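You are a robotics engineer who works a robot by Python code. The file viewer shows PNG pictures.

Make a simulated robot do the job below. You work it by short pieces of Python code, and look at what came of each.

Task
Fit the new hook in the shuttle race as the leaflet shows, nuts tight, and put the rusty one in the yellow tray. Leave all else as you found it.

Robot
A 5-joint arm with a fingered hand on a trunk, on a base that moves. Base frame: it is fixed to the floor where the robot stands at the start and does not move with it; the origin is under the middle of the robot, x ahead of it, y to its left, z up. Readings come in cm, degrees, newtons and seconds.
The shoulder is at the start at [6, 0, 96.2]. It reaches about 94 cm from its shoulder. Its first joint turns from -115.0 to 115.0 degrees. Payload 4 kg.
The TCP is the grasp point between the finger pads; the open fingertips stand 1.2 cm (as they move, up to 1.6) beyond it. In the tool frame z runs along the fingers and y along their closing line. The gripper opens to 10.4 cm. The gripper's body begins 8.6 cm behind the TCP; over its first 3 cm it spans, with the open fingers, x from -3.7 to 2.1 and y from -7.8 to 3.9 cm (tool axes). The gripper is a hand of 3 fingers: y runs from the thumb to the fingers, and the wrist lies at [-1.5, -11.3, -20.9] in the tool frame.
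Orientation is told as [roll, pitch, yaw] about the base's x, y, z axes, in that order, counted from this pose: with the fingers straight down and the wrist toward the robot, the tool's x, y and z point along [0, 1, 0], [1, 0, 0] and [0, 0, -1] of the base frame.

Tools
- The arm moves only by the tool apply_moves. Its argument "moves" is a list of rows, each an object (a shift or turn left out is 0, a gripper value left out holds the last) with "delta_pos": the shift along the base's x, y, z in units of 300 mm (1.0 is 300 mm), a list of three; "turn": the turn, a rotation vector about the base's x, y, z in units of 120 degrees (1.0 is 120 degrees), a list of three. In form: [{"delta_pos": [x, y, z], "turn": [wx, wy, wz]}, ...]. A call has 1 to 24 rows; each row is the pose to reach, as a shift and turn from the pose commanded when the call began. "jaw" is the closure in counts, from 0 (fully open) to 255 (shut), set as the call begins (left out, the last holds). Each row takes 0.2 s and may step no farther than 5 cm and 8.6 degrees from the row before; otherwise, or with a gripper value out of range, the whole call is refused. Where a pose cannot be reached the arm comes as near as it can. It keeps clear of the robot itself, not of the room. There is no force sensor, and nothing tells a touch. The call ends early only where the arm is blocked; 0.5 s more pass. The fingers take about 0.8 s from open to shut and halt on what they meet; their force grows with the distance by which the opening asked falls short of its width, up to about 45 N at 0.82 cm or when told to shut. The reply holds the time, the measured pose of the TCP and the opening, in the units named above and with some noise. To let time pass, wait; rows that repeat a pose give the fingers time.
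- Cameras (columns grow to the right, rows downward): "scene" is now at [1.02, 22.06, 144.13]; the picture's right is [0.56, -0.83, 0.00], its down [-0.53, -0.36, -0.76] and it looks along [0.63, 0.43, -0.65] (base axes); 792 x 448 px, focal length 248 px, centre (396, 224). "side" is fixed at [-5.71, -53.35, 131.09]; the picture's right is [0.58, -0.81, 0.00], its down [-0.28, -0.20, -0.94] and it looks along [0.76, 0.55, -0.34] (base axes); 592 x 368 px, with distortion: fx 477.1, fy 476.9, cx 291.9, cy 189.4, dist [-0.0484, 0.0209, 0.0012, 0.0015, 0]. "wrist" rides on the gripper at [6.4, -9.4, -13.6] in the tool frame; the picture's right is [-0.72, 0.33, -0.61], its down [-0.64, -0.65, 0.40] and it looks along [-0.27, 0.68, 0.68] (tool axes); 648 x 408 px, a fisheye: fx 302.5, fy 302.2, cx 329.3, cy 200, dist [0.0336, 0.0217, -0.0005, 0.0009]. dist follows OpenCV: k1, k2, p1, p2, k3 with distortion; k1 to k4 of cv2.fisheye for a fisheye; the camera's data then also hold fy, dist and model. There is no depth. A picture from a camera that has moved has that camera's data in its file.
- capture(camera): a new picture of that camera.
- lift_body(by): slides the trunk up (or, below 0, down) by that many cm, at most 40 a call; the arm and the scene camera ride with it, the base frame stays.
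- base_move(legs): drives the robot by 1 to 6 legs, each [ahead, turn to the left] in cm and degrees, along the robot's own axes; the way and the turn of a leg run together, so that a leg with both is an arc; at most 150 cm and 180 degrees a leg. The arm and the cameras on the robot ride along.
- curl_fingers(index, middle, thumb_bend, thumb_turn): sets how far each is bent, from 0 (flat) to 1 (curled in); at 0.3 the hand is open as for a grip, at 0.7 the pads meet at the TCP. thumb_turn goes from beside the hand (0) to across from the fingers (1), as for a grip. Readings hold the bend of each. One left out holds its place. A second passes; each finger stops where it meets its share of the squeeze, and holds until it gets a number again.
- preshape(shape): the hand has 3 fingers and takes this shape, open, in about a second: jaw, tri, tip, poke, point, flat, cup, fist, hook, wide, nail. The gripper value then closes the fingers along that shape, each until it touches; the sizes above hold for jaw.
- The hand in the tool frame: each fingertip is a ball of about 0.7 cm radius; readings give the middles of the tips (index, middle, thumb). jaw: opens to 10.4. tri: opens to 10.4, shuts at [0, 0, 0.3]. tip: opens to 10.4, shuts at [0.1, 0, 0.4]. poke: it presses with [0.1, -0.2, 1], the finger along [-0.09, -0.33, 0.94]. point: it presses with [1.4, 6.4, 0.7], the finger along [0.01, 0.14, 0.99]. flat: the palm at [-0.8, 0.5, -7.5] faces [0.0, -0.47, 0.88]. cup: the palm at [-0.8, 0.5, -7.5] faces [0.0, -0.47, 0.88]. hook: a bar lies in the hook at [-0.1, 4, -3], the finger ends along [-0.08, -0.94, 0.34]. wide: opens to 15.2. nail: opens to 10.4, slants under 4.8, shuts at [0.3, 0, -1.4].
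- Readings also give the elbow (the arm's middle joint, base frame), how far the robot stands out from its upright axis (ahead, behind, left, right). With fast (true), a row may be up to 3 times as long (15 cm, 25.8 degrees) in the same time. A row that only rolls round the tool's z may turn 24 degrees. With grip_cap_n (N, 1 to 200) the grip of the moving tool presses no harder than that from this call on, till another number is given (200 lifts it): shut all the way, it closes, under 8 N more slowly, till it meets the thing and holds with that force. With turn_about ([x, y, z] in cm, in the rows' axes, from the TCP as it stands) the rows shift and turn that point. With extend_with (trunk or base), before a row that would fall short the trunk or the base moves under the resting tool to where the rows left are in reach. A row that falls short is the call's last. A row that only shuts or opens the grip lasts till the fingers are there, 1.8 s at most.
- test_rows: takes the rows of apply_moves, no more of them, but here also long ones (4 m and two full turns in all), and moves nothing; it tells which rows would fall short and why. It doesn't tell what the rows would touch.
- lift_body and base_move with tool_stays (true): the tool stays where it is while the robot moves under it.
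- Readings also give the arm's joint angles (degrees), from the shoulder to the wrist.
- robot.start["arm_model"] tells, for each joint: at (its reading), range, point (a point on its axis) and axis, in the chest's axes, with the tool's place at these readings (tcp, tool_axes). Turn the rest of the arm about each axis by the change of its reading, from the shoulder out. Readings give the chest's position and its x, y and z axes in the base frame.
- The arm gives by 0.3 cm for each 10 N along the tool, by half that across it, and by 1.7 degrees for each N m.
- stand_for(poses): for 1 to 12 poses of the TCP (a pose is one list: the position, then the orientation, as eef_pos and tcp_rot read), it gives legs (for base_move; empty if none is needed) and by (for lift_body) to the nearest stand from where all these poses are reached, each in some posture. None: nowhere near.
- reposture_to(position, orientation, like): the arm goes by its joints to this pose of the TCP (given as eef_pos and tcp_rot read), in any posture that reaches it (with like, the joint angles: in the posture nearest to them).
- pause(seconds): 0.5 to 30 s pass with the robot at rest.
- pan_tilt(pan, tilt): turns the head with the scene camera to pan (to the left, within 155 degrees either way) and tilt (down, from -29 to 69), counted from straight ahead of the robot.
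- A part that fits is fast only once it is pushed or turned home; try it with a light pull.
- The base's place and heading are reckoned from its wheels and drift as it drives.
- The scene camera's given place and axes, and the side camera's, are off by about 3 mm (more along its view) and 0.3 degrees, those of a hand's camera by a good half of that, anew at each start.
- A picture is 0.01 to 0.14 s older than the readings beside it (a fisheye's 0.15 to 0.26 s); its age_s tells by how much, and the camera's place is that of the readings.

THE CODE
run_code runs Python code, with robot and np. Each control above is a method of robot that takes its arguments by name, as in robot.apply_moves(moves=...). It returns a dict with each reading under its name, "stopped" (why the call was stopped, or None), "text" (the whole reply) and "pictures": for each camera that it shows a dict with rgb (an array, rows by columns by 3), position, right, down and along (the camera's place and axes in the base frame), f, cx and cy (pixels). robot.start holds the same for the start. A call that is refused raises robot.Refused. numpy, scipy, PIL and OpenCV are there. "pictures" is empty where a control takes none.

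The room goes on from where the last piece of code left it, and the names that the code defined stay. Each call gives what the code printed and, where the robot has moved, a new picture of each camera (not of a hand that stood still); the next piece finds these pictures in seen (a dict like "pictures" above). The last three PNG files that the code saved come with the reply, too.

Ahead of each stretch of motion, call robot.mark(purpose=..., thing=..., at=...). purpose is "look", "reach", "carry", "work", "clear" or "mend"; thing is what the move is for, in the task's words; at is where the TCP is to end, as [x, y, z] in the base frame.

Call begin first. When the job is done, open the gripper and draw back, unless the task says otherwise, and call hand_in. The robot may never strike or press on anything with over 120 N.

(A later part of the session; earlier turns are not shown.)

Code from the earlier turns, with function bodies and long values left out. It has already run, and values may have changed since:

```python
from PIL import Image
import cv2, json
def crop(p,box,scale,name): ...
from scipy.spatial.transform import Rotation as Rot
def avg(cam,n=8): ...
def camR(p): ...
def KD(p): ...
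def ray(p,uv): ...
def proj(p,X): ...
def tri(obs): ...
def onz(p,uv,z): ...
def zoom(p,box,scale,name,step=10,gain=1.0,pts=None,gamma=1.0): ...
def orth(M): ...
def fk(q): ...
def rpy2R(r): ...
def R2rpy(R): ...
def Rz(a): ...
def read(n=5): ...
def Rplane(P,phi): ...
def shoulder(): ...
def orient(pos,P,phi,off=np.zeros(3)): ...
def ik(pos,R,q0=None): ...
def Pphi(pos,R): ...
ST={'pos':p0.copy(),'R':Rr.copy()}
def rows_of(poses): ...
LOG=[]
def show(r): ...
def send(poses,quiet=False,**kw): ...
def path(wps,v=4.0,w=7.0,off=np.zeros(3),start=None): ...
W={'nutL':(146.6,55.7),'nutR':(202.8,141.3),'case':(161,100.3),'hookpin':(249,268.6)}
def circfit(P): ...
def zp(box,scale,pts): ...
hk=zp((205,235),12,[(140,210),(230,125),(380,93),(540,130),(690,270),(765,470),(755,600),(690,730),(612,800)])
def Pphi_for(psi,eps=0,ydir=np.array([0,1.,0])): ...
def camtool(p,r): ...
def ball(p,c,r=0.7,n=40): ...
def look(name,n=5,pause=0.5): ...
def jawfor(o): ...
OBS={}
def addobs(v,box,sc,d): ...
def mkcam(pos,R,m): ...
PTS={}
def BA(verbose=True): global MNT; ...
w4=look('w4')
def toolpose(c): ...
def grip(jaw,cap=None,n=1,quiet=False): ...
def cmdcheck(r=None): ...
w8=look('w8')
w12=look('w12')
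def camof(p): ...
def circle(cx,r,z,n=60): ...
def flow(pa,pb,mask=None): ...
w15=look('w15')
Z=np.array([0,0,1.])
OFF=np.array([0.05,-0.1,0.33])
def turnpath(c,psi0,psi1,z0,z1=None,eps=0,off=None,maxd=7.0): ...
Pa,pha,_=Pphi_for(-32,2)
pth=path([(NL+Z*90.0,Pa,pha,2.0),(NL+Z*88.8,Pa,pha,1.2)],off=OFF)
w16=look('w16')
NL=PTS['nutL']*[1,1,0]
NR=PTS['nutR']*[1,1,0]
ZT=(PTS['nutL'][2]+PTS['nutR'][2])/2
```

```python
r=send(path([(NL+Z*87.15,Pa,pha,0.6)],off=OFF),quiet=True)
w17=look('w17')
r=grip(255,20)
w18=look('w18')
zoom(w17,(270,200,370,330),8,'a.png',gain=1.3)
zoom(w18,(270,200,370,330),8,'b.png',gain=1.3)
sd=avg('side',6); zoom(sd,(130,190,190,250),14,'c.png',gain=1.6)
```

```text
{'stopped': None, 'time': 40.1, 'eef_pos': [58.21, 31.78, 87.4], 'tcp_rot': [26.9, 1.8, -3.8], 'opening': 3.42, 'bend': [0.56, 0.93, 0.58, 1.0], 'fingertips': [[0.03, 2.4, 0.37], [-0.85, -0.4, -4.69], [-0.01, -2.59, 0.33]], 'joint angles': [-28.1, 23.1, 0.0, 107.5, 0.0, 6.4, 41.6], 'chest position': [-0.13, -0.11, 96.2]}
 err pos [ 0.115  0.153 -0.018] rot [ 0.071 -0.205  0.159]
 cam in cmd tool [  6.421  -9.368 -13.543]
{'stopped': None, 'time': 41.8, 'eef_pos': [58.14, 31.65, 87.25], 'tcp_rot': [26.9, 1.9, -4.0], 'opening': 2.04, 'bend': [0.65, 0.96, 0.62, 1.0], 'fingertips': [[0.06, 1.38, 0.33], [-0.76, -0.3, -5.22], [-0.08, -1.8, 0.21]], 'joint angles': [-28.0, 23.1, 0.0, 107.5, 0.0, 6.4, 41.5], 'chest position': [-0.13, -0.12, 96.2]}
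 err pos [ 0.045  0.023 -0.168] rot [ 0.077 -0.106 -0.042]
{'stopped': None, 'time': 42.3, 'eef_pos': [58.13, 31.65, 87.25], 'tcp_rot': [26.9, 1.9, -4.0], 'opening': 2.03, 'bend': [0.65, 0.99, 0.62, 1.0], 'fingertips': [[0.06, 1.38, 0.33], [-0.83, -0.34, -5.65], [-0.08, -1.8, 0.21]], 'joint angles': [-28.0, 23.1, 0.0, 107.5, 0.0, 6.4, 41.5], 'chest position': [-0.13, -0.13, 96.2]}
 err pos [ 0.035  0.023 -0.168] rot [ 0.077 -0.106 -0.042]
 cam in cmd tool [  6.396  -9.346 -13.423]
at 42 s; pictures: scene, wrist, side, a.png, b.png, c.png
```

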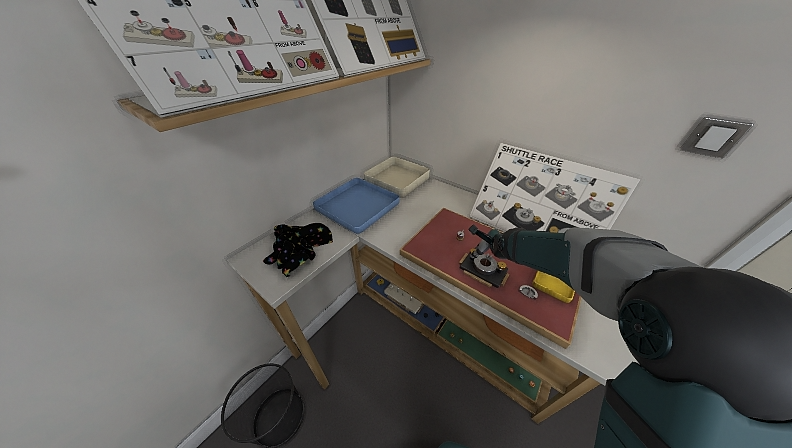

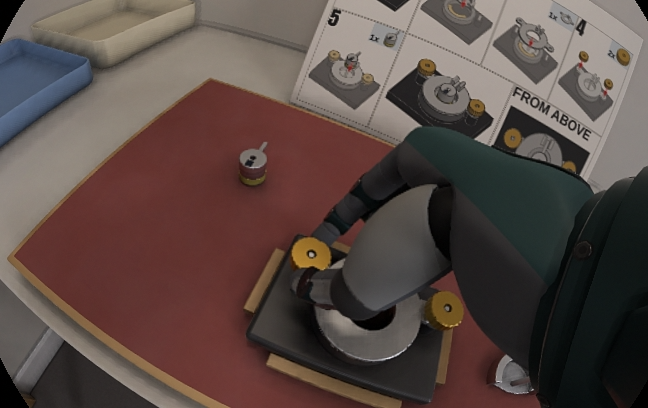

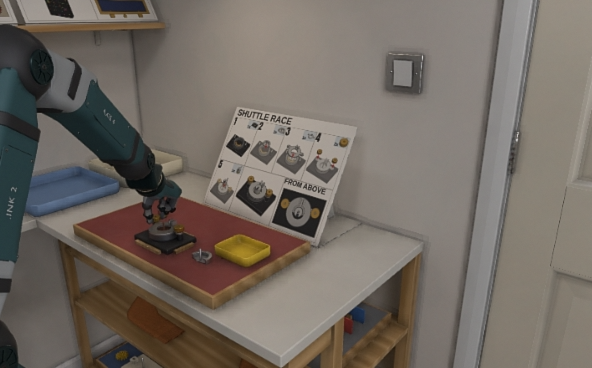

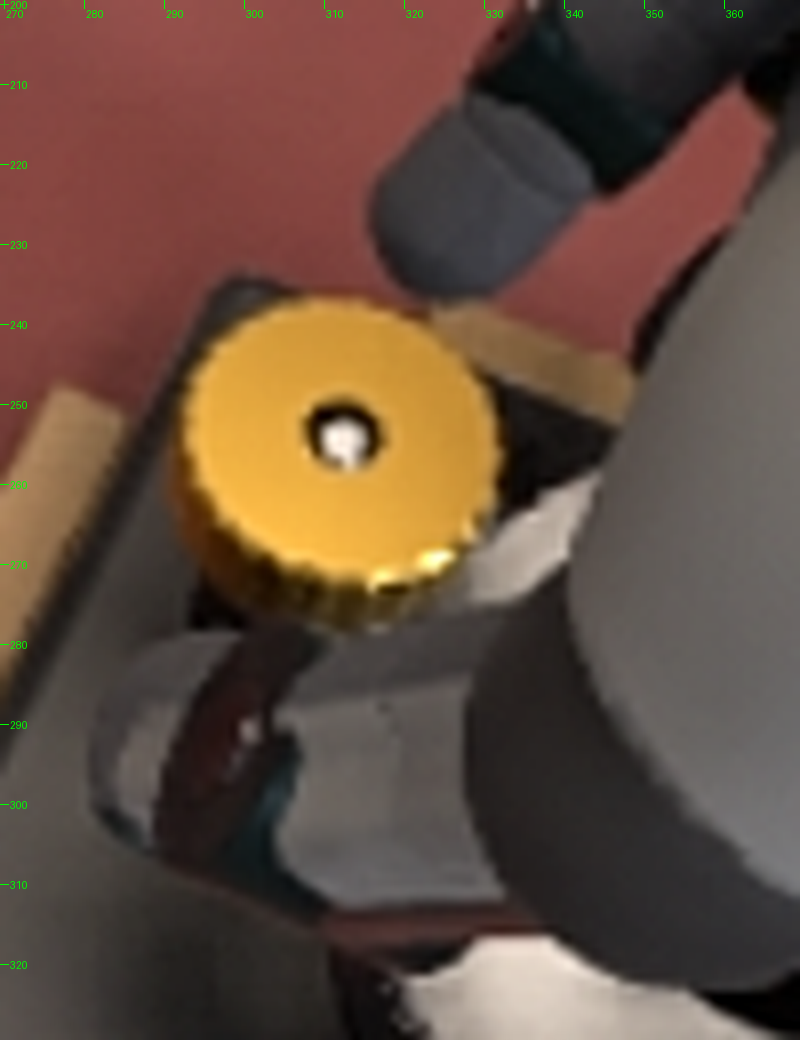

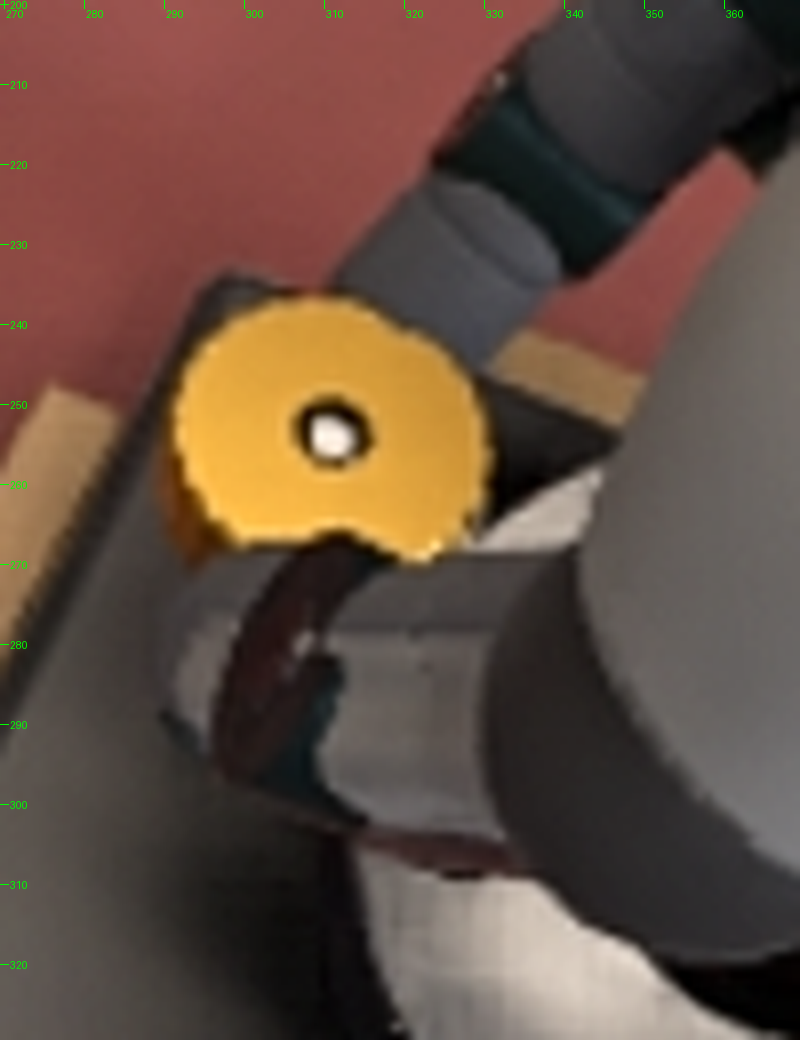

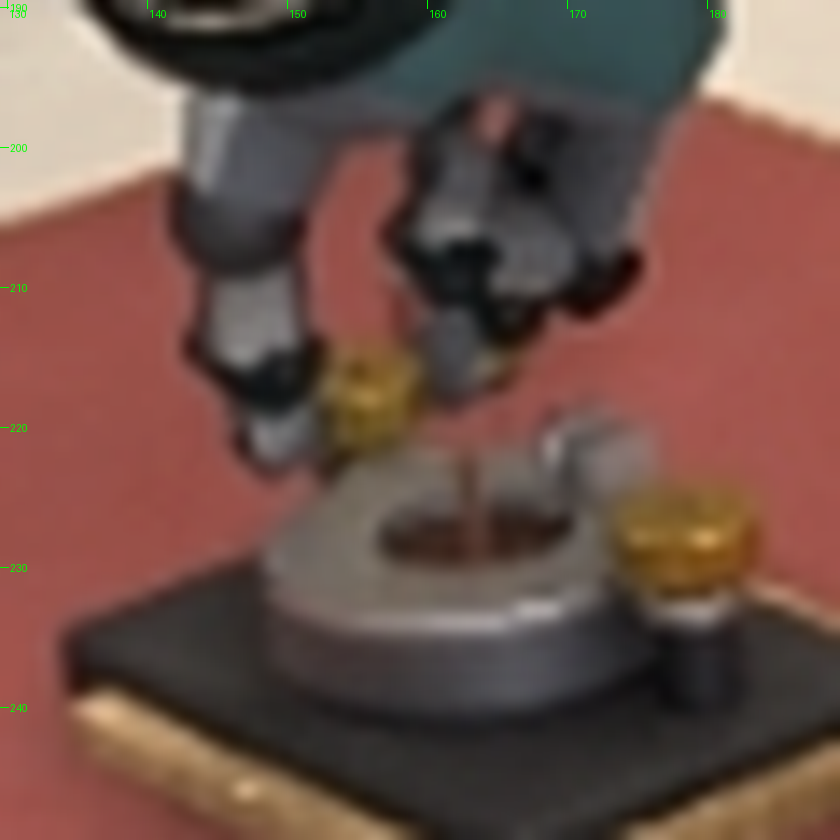

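```python
robot.mark(purpose='work',thing='left nut',at=[58.0,31.8,87.5])
pth=turnpath(NL,-32,18,87.15,87.22,eps=2,maxd=5)
print(len(pth))
r=send(pth,quiet=True)
w19=look('w19')
zoom(w19,(250,190,380,340),7,'a.png',gain=1.5)
sd=avg('side',6); zoom(sd,(130,190,190,250),14,'c.png',gain=1.6)
```

```text
14
{'stopped': None, 'time': 46.0, 'eef_pos': [58.33, 31.91, 87.43], 'tcp_rot': [-13.5, 1.9, 49.4], 'opening': 2.03, 'bend': [0.65, 1.0, 0.62, 1.0], 'fingertips': [[0.13, 1.45, 0.32], [-0.81, -0.29, -5.88], [0.02, -1.75, 0.25]], 'joint angles': [-31.5, 26.4, 0.0, 97.0, 0.0, 19.3, -22.6], 'chest position': [-0.09, -0.13, 96.2]}
 err pos [ 0.281 -0.021 -0.119] rot [ 0.084 -0.055 -0.132]
 cam in cmd tool [  6.203  -9.247 -13.488]
at 46 s; pictures: scene, wrist, side, a.png, c.png
```

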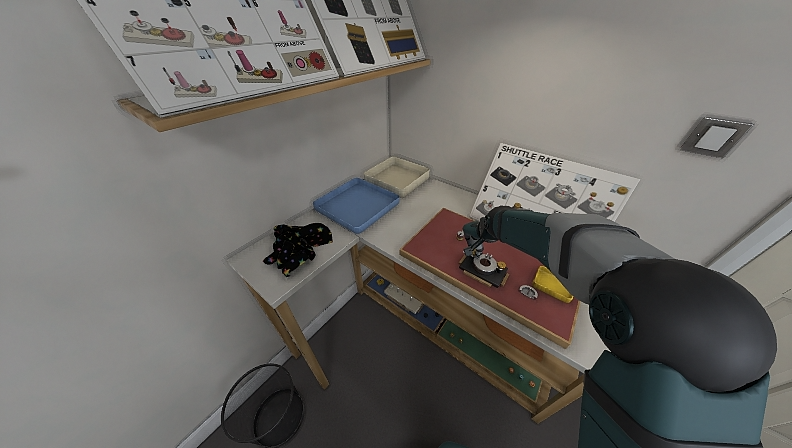

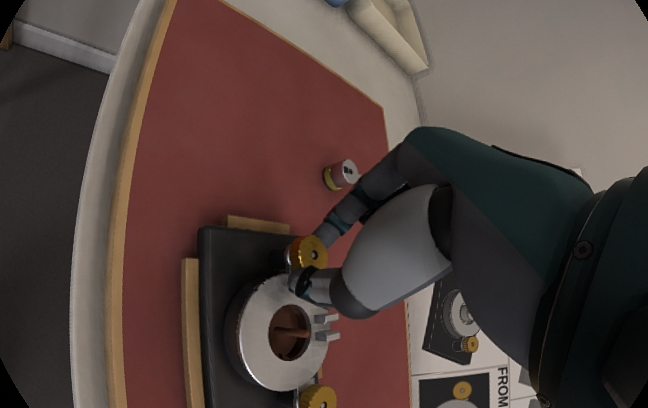

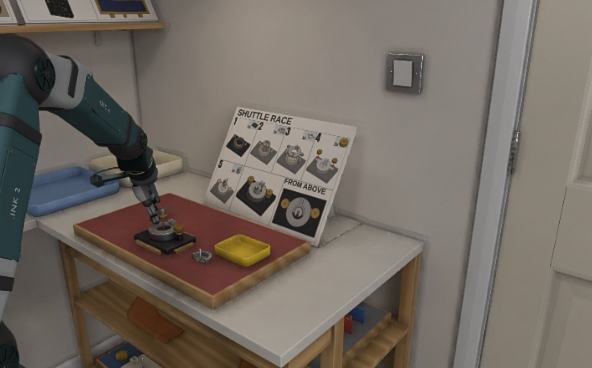

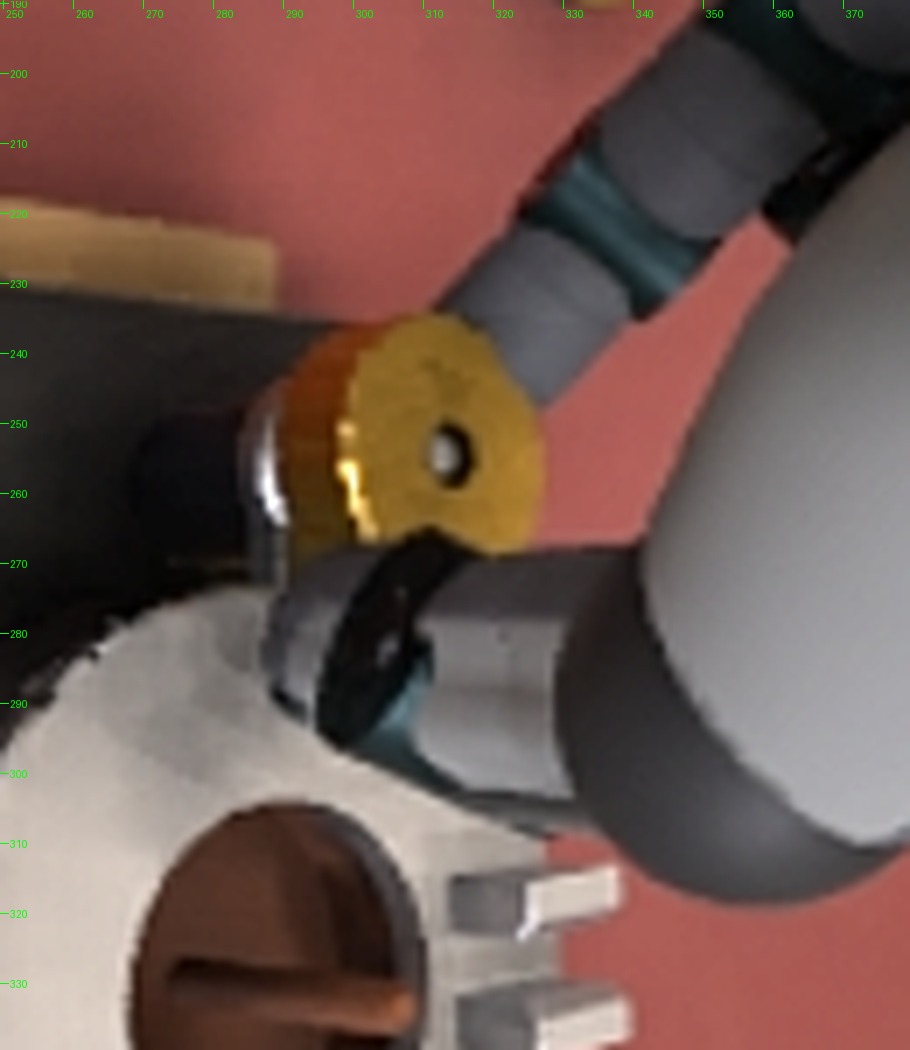

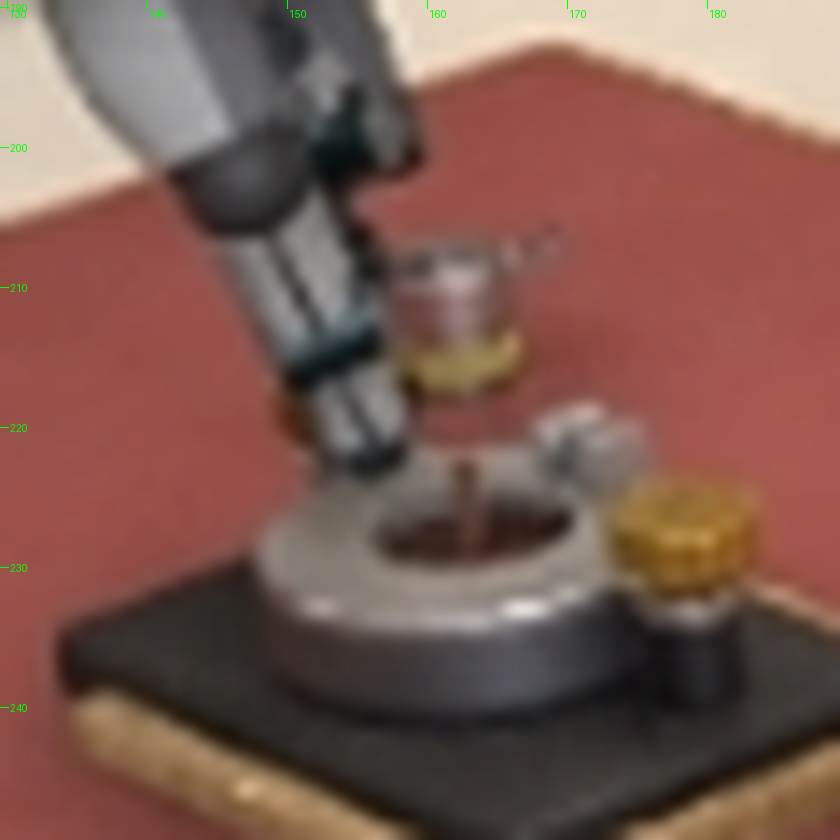

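```python
def plan(p,c,center,z,half=1.4,res=0.01):
    n=int(2*half/res); g=(np.arange(n)-n/2+.5)*res
    X=np.stack([np.repeat(center[0]-g,n),np.tile(center[1]-g,n),np.full(n*n,z)],1)
    uv=proj(c,X).reshape(n,n,2).astype(np.float32)
    return cv2.remap(p['rgb'],uv[...,0],uv[...,1],cv2.INTER_CUBIC)
def enh(im,k=10):
    g=im.astype(np.float32).mean(2); n=g.shape[0]; yy,xx=np.mgrid[:n,:n]; rr=np.hypot(xx-n/2,yy-n/2)/(n/2)*1.4
    m=((rr>0.38)&(rr<1.02)).astype(np.float32); lo=cv2.GaussianBlur(g*m,(0,0),18)/(cv2.GaussianBlur(m,(0,0),18)+1e-6)
    o=np.clip(128+k*(g-lo)/lo*128,0,255)*m+(1-m)*g; return np.repeat(o[...,None],3,2).astype(np.uint8)
w19b=avg('wrist',20); w19b['cmd']=w19['cmd']
items=[(w4,OBS[('w4','nutL')]),(w8,OBS[('w8','nutL')]),(w12,OBS[('w12','nutL')]),(w15,OBS[('w15','nutL')]),(w17,zp((270,200),8,(344,435))),(w19b,zp((250,190),7,(451,456)))]
row1=[];row2=[]
for p,uv in items:
    c=camof(p); ctr=onz(c,uv,87.56); print(ctr); im=plan(p,c,ctr,87.56,res=0.0125); row1.append(im); row2.append(enh(im))
Image.fromarray(np.vstack([np.hstack(row1),np.hstack(row2)])).save('a.png')
```

```text
[57.539 31.653 87.56 ]
[57.88  31.725 87.56 ]
[57.954 31.839 87.56 ]
[57.989 31.917 87.56 ]
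[57.934 31.824 87.56 ]
[57.849 31.896 87.56 ]
at 46 s; pictures: a.png
```

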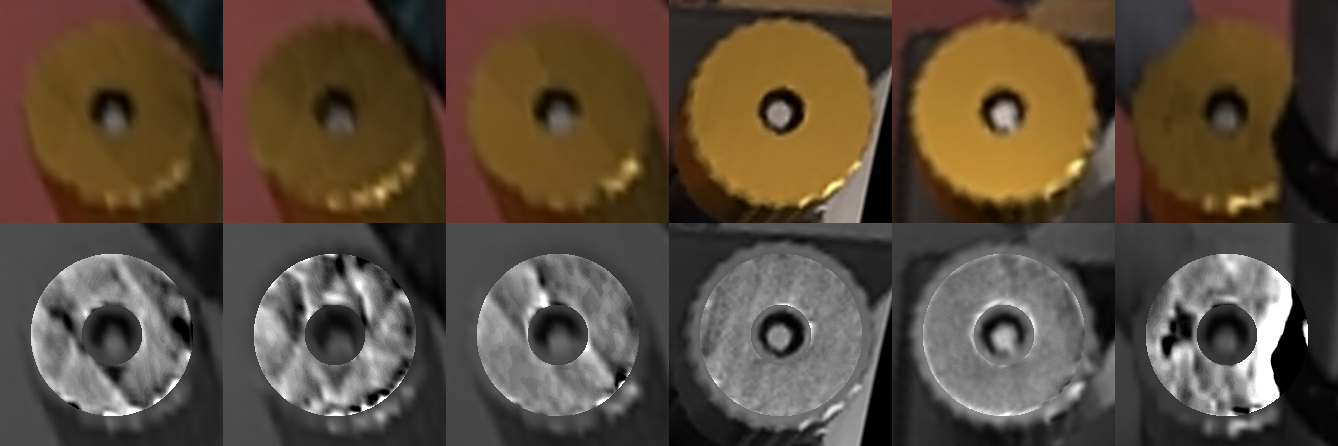

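```python
r=grip(jawfor(3.4),quiet=True)
r=send(turnpath(NL,18,-32,87.27,87.15,eps=2,maxd=8),quiet=True)
w20=look('w20',n=20)
zoom(w17,(285,228,340,283),12,'a.png',gain=1.2)
zoom(w20,(285,228,340,283),12,'b.png',gain=1.2)
A=Image.open('a.png');B=Image.open('b.png');C=Image.new('RGB',(A.width*2,A.height));C.paste(A,(0,0));C.paste(B,(A.width,0));C.save('c.png')
```

```text
{'stopped': None, 'time': 50.2, 'eef_pos': [58.15, 31.89, 87.42], 'tcp_rot': [26.9, 2.0, -4.0], 'opening': 3.29, 'bend': [0.56, 0.93, 0.58, 1.0], 'fingertips': [[0.04, 2.42, 0.41], [-0.87, -0.31, -4.72], [0.0, -2.59, 0.27]], 'joint angles': [-28.2, 23.1, 0.0, 107.4, 0.0, 6.6, 41.7], 'chest position': [-0.13, -0.11, 96.2]}
 err pos [0.055 0.263 0.002] rot [ 0.084 -0.006 -0.042]
 cam in cmd tool [  6.745  -9.363 -13.492]
at 50 s; pictures: scene, wrist, side, a.png, b.png, c.png
```

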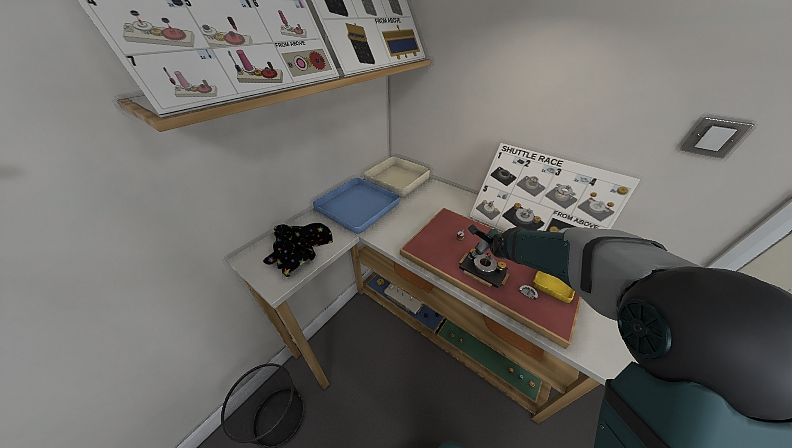

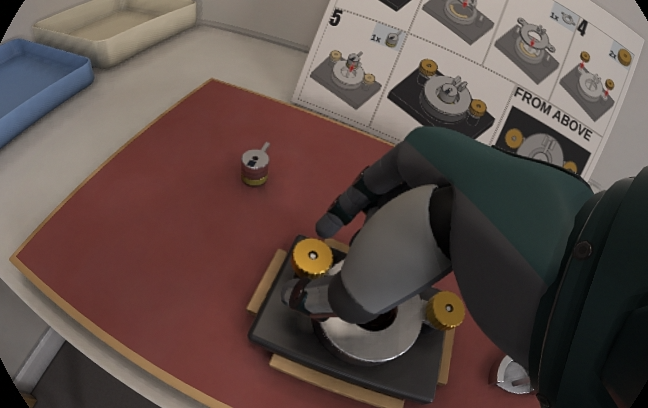

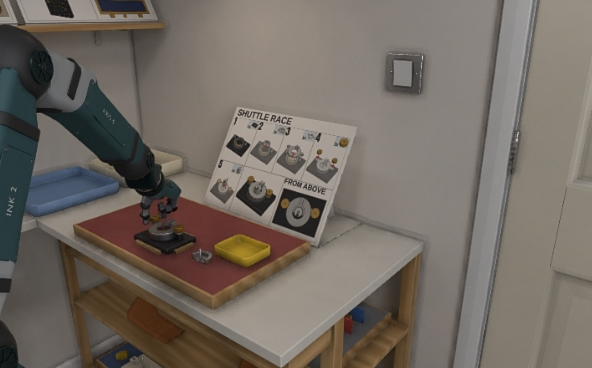

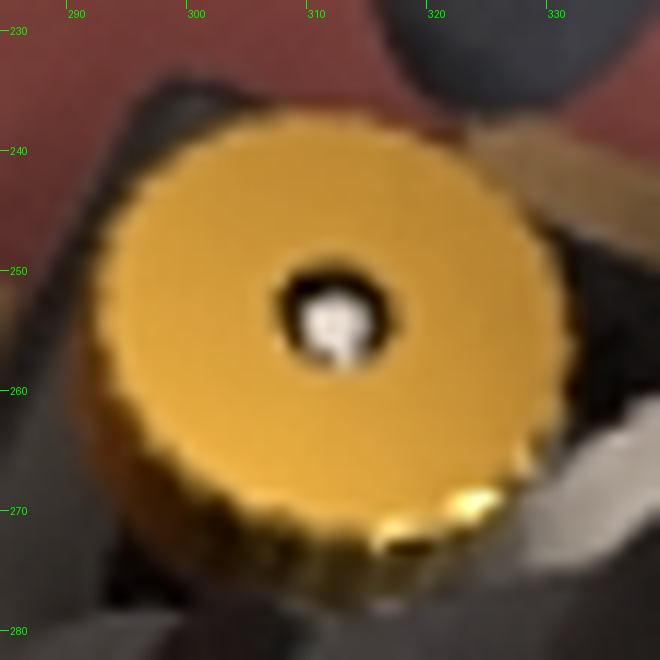

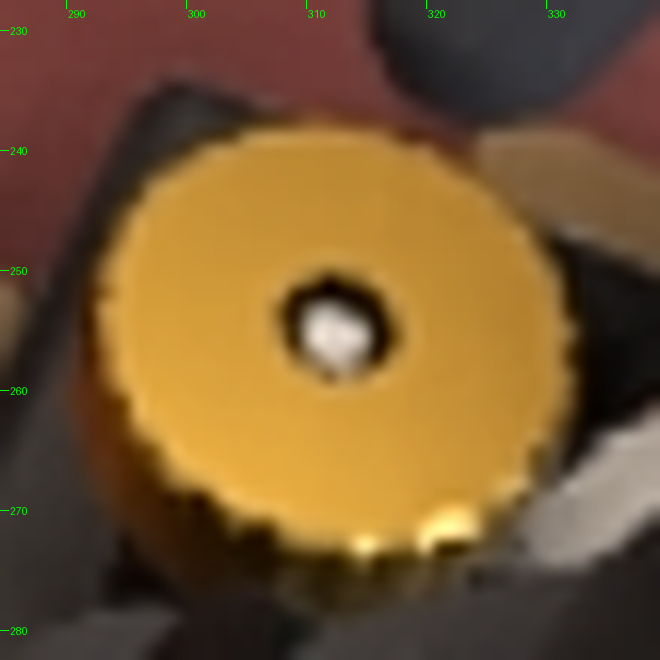

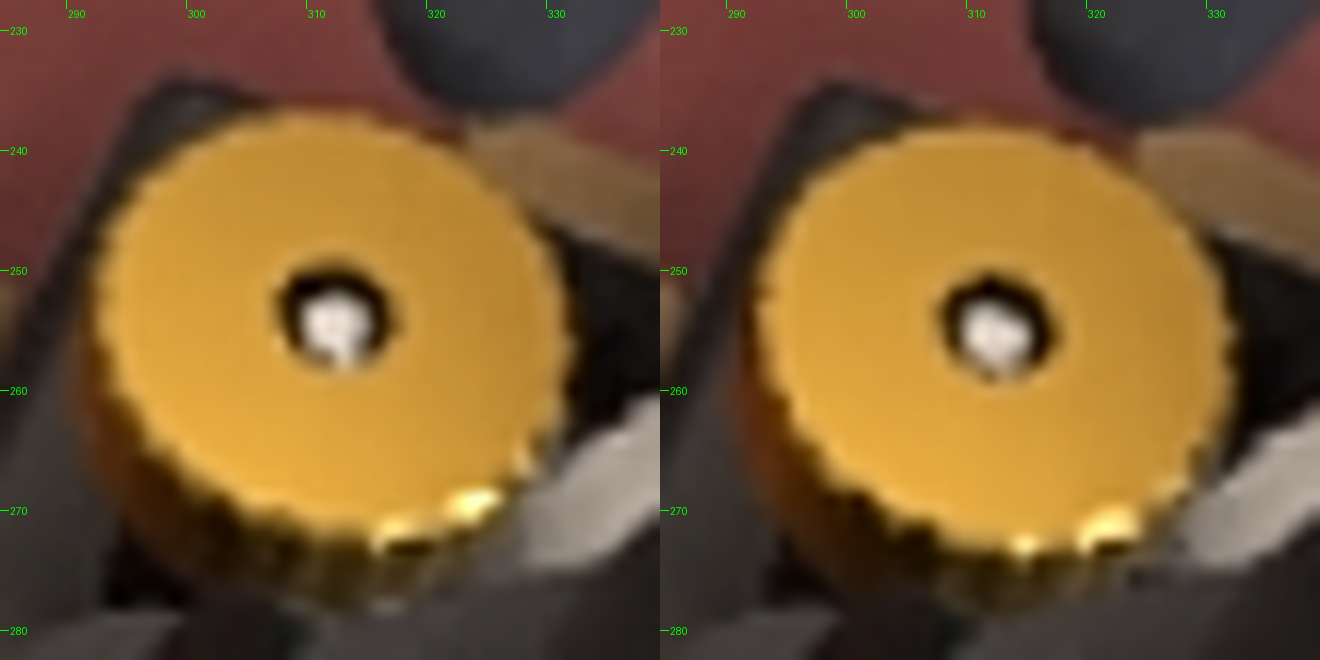

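```python
from scipy.ndimage import map_coordinates,gaussian_filter1d
def findhole(p,uv0,R=7):
    "centre of the nut's hole (non-brass blob)"
    a=p['rgb'].astype(float); u0,v0=uv0
    for it in range(4):
        us=np.arange(int(u0)-R-2,int(u0)+R+3); vs=np.arange(int(v0)-R-2,int(v0)+R+3); sub=a[np.ix_(vs,us)]
        y=sub[...,0]-sub[...,2]; U,V=np.meshgrid(us,vs); rr=np.hypot(U-u0,V-v0)
        ref=np.median(y[(rr>R-0.5)&(rr<R+1.5)]); w=np.clip(1-y/ref,0,0.8)*(rr<R); w[w<0.15]=0
        u0,v0=(w*U).sum()/w.sum(),(w*V).sum()/w.sum()
    return np.array([u0,v0])
def polar(p,c,ctr,z,rs,n=720):
    t=np.linspace(0,2*np.pi,n,endpoint=False)
    X=np.stack([ctr[0]+np.outer(rs,np.cos(t)),ctr[1]+np.outer(rs,np.sin(t)),np.full((len(rs),n),z)],-1).reshape(-1,3); uv=proj(c,X)
    return np.stack([map_coordinates(p['rgb'][...,k].astype(float),[uv[:,1],uv[:,0]],order=3).reshape(len(rs),n) for k in range(3)],-1)
def knurl(p,uv0,z,show_=False):
    c=camof(p); uv=findhole(p,uv0); ctr=onz(c,uv,z); P=polar(p,c,ctr,z,np.linspace(0.9,1.35,46)); g=P[20:34,:,0].mean(0)
    g=g-gaussian_filter1d(g,16,mode='wrap'); g=np.clip(g,-12,12); F=np.fft.rfft(g)
    return ctr,P,F
rows=[]
for p,uv in ((w15,OBS[('w15','nutL')]),(w16,OBS[('w16','nutL')]),(w17,(312.5,254)),(w20,(312.5,255))):
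    ctr,P,F=knurl(p,uv,87.56); k=np.argsort(-np.abs(F[14:45]))[:4]+14; print(ctr,k,np.abs(F[k]).round(),[round(-np.degrees(np.angle(F[j]))/j%(360/j),1) for j in (20,24,28)]); rows.append(np.clip(P*1.2,0,255).astype(np.uint8))
im=Image.fromarray(np.vstack(rows)); im.resize((1440,im.height*2)).save('a.png')
row2=[]
for p,uv in ((w15,OBS[('w15','nutL')]),(w17,(312.5,254)),(w20,(312.5,255))):
    c=camof(p); ctr=onz(c,findhole(p,uv),87.56); row2.append(enh(plan(p,c,ctr,87.56,res=0.007),k=30))
Image.fromarray(np.hstack(row2)).save('b.png')
```

```text
[57.997 31.902 87.56 ] [24 23 22 21] [2859. 1259.  991.  817.] [np.float64(15.3), np.float64(12.5), np.float64(1.1)]
[57.939 31.777 87.56 ] [24 19 23 18] [1178.  916.  789.  721.] [np.float64(13.3), np.float64(12.6), np.float64(1.0)]
[57.942 31.821 87.56 ] [24 19 22 20] [1994. 1119. 1072. 1055.] [np.float64(14.5), np.float64(12.6), np.float64(12.6)]
[57.894 31.796 87.56 ] [24 22 21 15] [2211. 1120. 1083.  927.] [np.float64(9.5), np.float64(7.4), np.float64(9.8)]
code39:10: RuntimeWarning: divide by zero encountered in divide
  o=np.clip(128+k*(g-lo)/lo*128,0,255)*m+(1-m)*g; return np.repeat(o[...,None],3,2).astype(np.uint8)
code39:10: RuntimeWarning: invalid value encountered in divide
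  o=np.clip(128+k*(g-lo)/lo*128,0,255)*m+(1-m)*g; return np.repeat(o[...,None],3,2).astype(np.uint8)
code39:10: RuntimeWarning: invalid value encountered in cast
  o=np.clip(128+k*(g-lo)/lo*128,0,255)*m+(1-m)*g; return np.repeat(o[...,None],3,2).astype(np.uint8)
at 50 s; pictures: a.png, b.png
```

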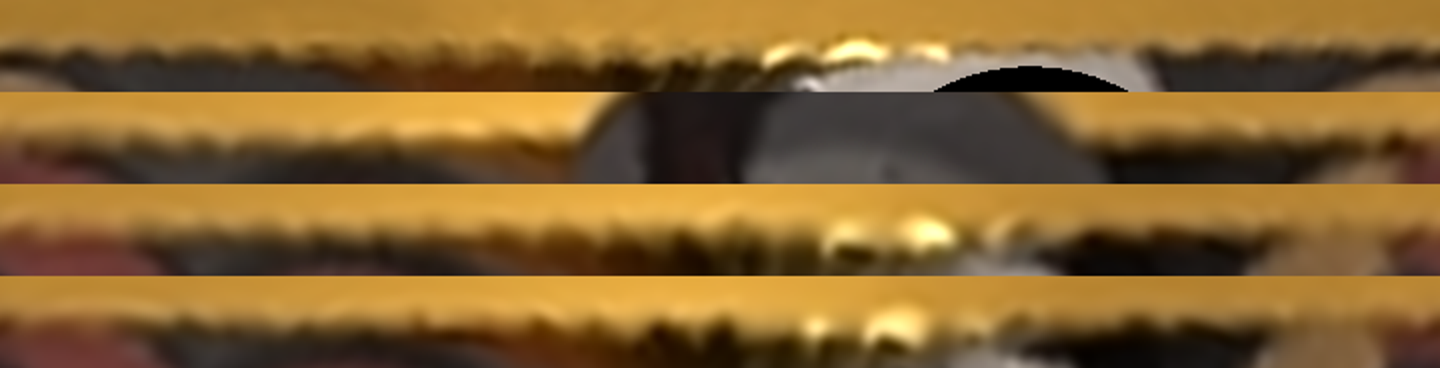

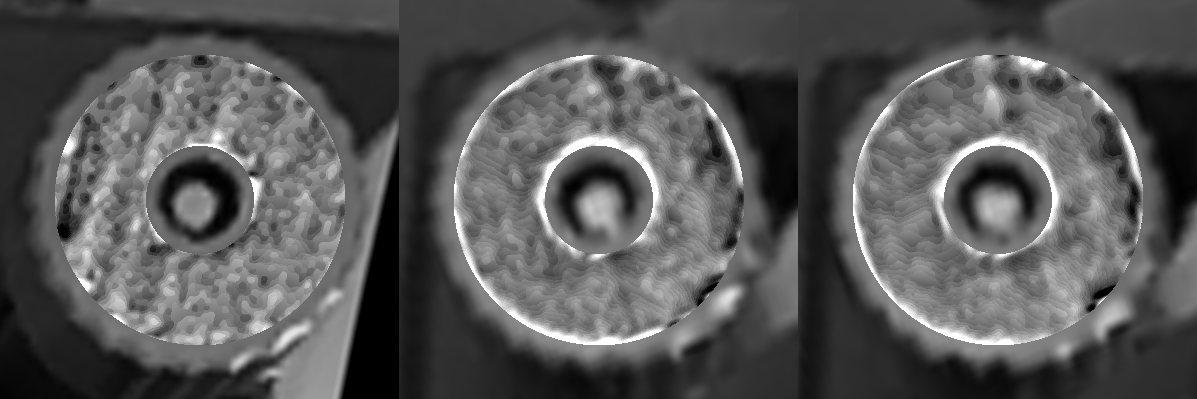

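```python
OFFT=np.array([-0.285,5.855,0.35])
NL=np.array([57.95,31.84,0])
def spinpath(c,ph0,ph1,z0,z1=None,step=8.4):
    z1=z0 if z1 is None else z1; n=max(1,int(np.ceil(abs(ph1-ph0)/step))); out=[]
    for t in np.linspace(0,1,n+1)[1:]:
        p=c+Z*(z0+t*(z1-z0)); R=orient(p,0,ph0+t*(ph1-ph0),OFFT)[0]; out.append((p-R@OFFT,R))
    return out
for c in (NL,NR):
  for ph in (165,90,0,-90,-165):
    p=c+Z*88; R=orient(p,0,ph,OFFT)[0]; q,e=ik(p-R@OFFT,R,np.array([-30,25,90,60,ph])); print(ph,q,round(e,3))
p1=path([(NL+Z*91,None,None)],off=OFF)
tip0=p1[-1][0]+p1[-1][1]@OFFT
p2=path([(NL+Z*91,20,100),(NL+Z*90,0,165)],off=OFFT,start=(tip0,ST['P'],ST['phi']),w=7.5)
print(len(p2),robot.test_rows(moves=rows_of(p1+p2))['text'])
print(robot.test_rows(moves=rows_of(p1+p2[::3]+[p2[-1]]+spinpath(NL,165,-165,88,step=30)))['text'])
```

```text
165 [-32.879  43.664  56.91   79.421 165.006] 0.0
90 [-32.421  39.615  63.85   76.53   90.008] 0.0
0 [-30.392  40.219  62.826  76.95    0.008] 0.0
-90 [-30.661  45.242  54.16   80.593 -89.994] 0.0
-165 [ -32.423   45.237   54.169   80.59  -164.995] 0.0
165 [-25.653  34.111  73.005  72.879 165.006] 0.0
90 [-25.158  30.799  78.345  70.851  90.008] 0.0
0 [-22.966  31.304  77.539  71.152   0.009] 0.0
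-90 [-23.256  35.345  70.982  73.668 -89.994] 0.0
-165 [ -25.161   35.341   70.988   73.666 -164.994] 0.0
17 every row is in reach
fingertips at the last pose, as now bent (base frame): [[60.2, 33.8, 92.0], [58.9, 33.8, 97.7], [62.8, 36.8, 95.1]]
would fall short: row 18, 19 (row 18: the arm can't take that pose from this posture; short by 2.4 cm and 327.0 degrees; another posture of the arm reaches the last pose; with extend_with the robot looks for a place from which the rows are in reach)
fingertips at the last pose, as now bent (base frame): [[60.8, 32.5, 90.0], [59.7, 33.1, 95.7], [64.6, 33.7, 93.1]]
at 50 s; pictures: scene, wrist, side
```

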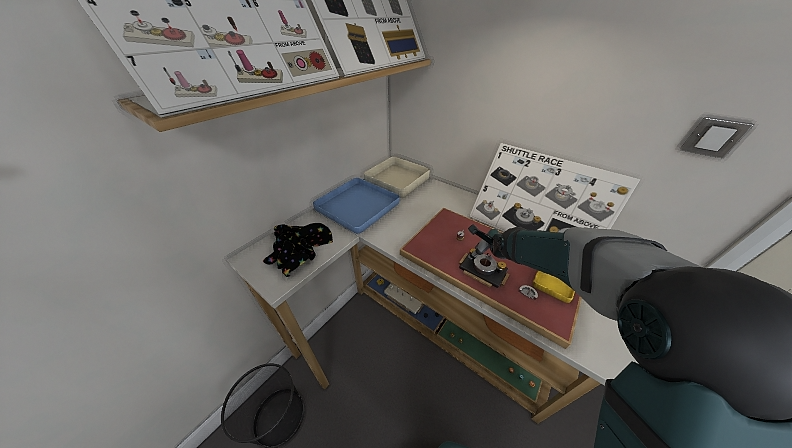

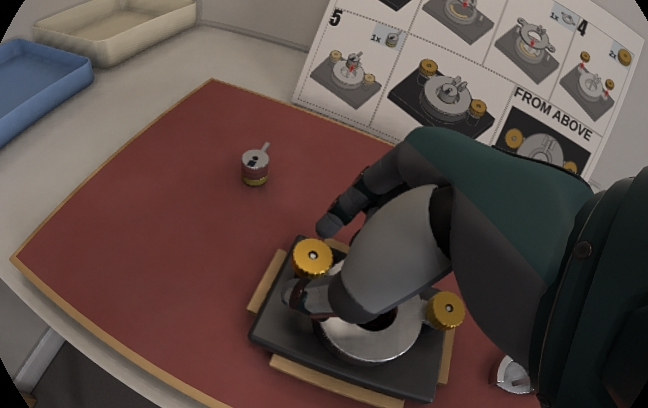

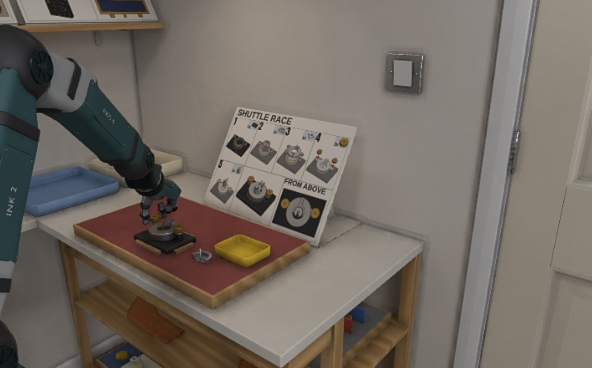

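```python
def send(poses,quiet=False,**kw):
    r=None; i=0
    while i<len(poses):
        j=i+1
        while j<len(poses) and j-i<24 and np.degrees(Rot.from_matrix(poses[j][1]@ST['R'].T).magnitude())<170 and sum(np.degrees(Rot.from_matrix(poses[k+1][1]@poses[k][1].T).magnitude()) for k in range(i,j))<170: j+=1
        ch=poses[i:j]; i=j
        r=robot.apply_moves(moves=rows_of(ch),**kw); kw.pop('jaw',None)
        ST['pos'],ST['R']=ch[-1][0].copy(),ch[-1][1].copy(); ST['P'],ST['phi'],_=Pphi(ST['pos'],ST['R'])
        LOG.append({k:v for k,v in r.items() if k!='pictures'}); ST['r']=r
        if r['stopped']: print('STOPPED',r['text']); raise RuntimeError('stopped')
    if not quiet: show(r)
    return r
robot.mark(purpose='reach',thing='left nut',at=[58,32,89])
r=send(p1,quiet=True)
r=robot.preshape(shape='jaw'); show(r)
r=send(path([(NL+Z*91,20,100),(NL+Z*89.2,0,165)],off=OFFT,w=7.5),quiet=True)
w21=look('w21')
zoom(w21,(250,130,420,300),6,'a.png',gain=1.4)
sd=avg('side',6); zoom(sd,(125,180,195,250),12,'b.png',gain=1.6)
```

```text
{'stopped': None, 'time': 51.8, 'eef_pos': [58.02, 31.62, 91.21], 'tcp_rot': [26.9, 2.0, -4.0], 'opening': 9.7, 'bend': [0.3, 0.34, 0.33, 0.99], 'fingertips': [[0.53, 5.82, 0.33], [-1.15, 5.38, 0.34], [-0.06, -5.96, 0.22]], 'joint angles': [-28.1, 19.5, 0.0, 105.7, 0.0, 11.9, 41.6], 'chest position': [-0.13, -0.11, 96.2]}
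 err pos [-0.026 -0.019 -0.058] rot [ 0.084 -0.006 -0.073]
{'stopped': None, 'time': 56.2, 'eef_pos': [61.16, 34.93, 92.98], 'tcp_rot': [-0.1, 37.1, -132.0], 'opening': 9.66, 'bend': [0.3, 0.3, 0.34, 0.97], 'fingertips': [[0.6, 5.92, 0.3], [-1.07, 5.93, 0.39], [0.0, -5.97, 0.11]], 'joint angles': [-32.9, 43.1, 0.0, 56.1, 0.0, 80.7, 164.9], 'chest position': [-0.12, -0.1, 96.2]}
 err pos [ 0.003 -0.031 -0.023] rot [ 0.125 -0.011  0.186]
 cam in cmd tool [  6.365  -9.568 -13.46 ]
at 58 s; pictures: scene, wrist, side, a.png, b.png
```

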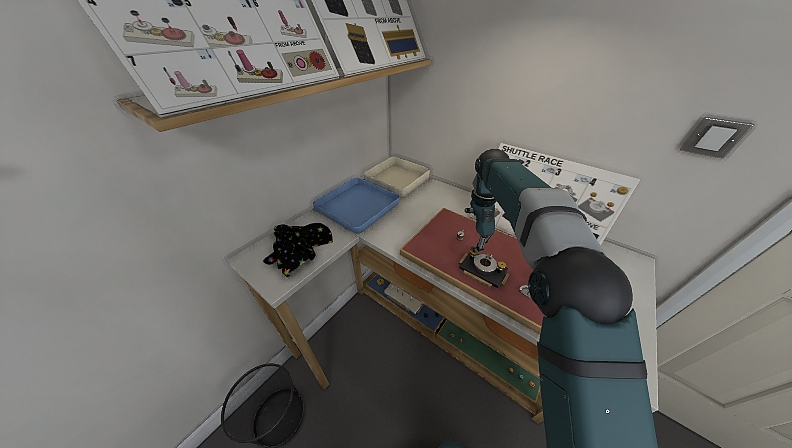

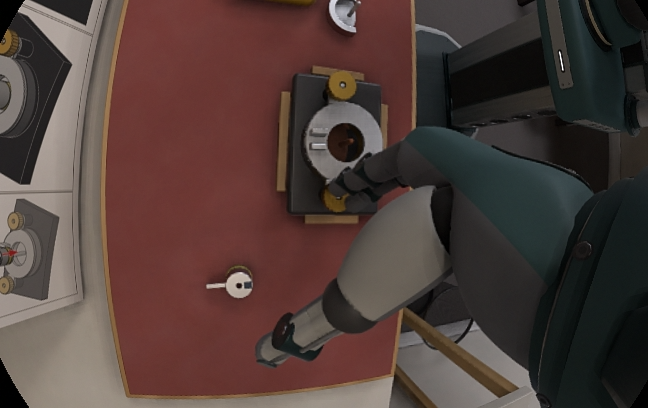

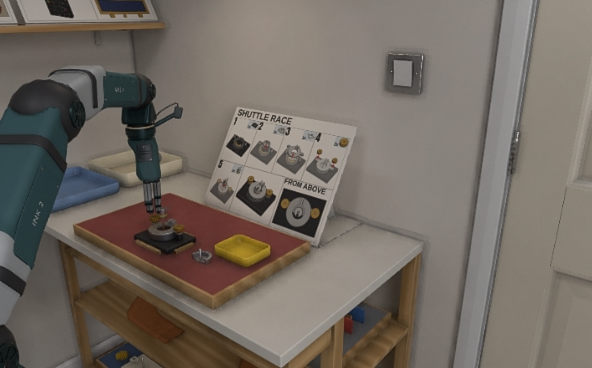

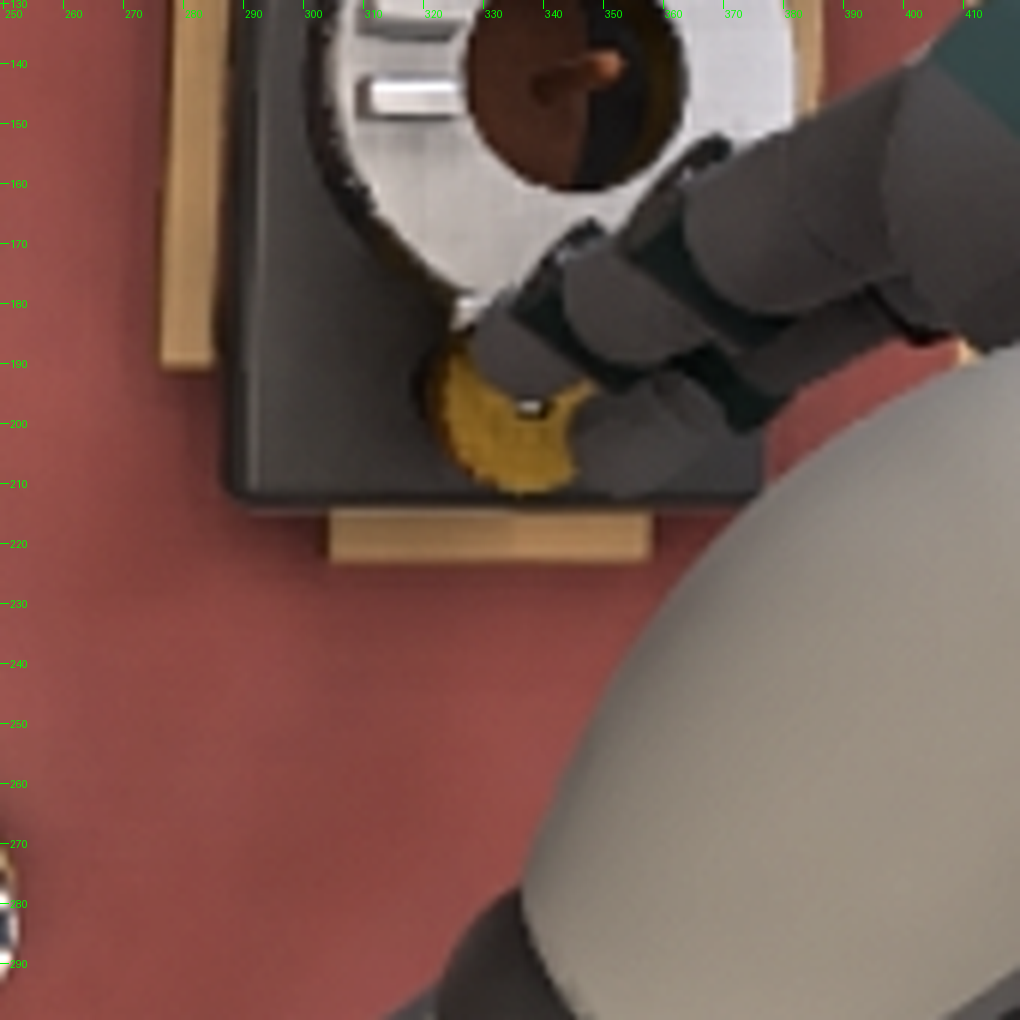

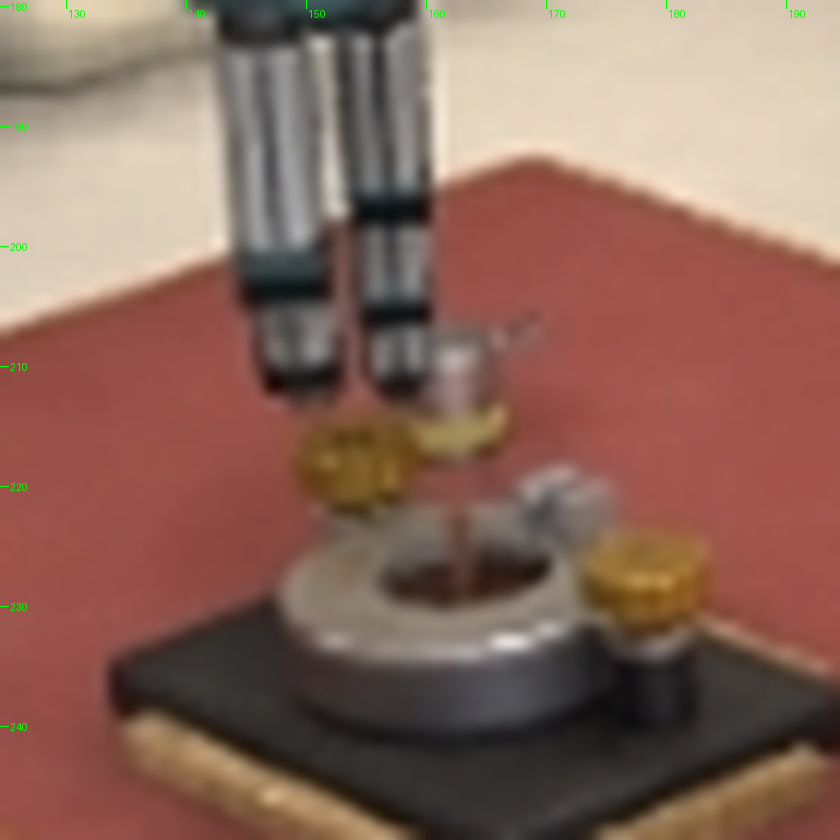

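```python
zoom(w21,(270,0,400,110),8,'a.png',gain=1.4)
zoom(w21,(195,255,265,310),10,'b.png',gain=1.4)
zoom(w19,(170,200,350,408),5,'c.png',gain=1.4)
```

```text
at 58 s; pictures: a.png, b.png, c.png
```

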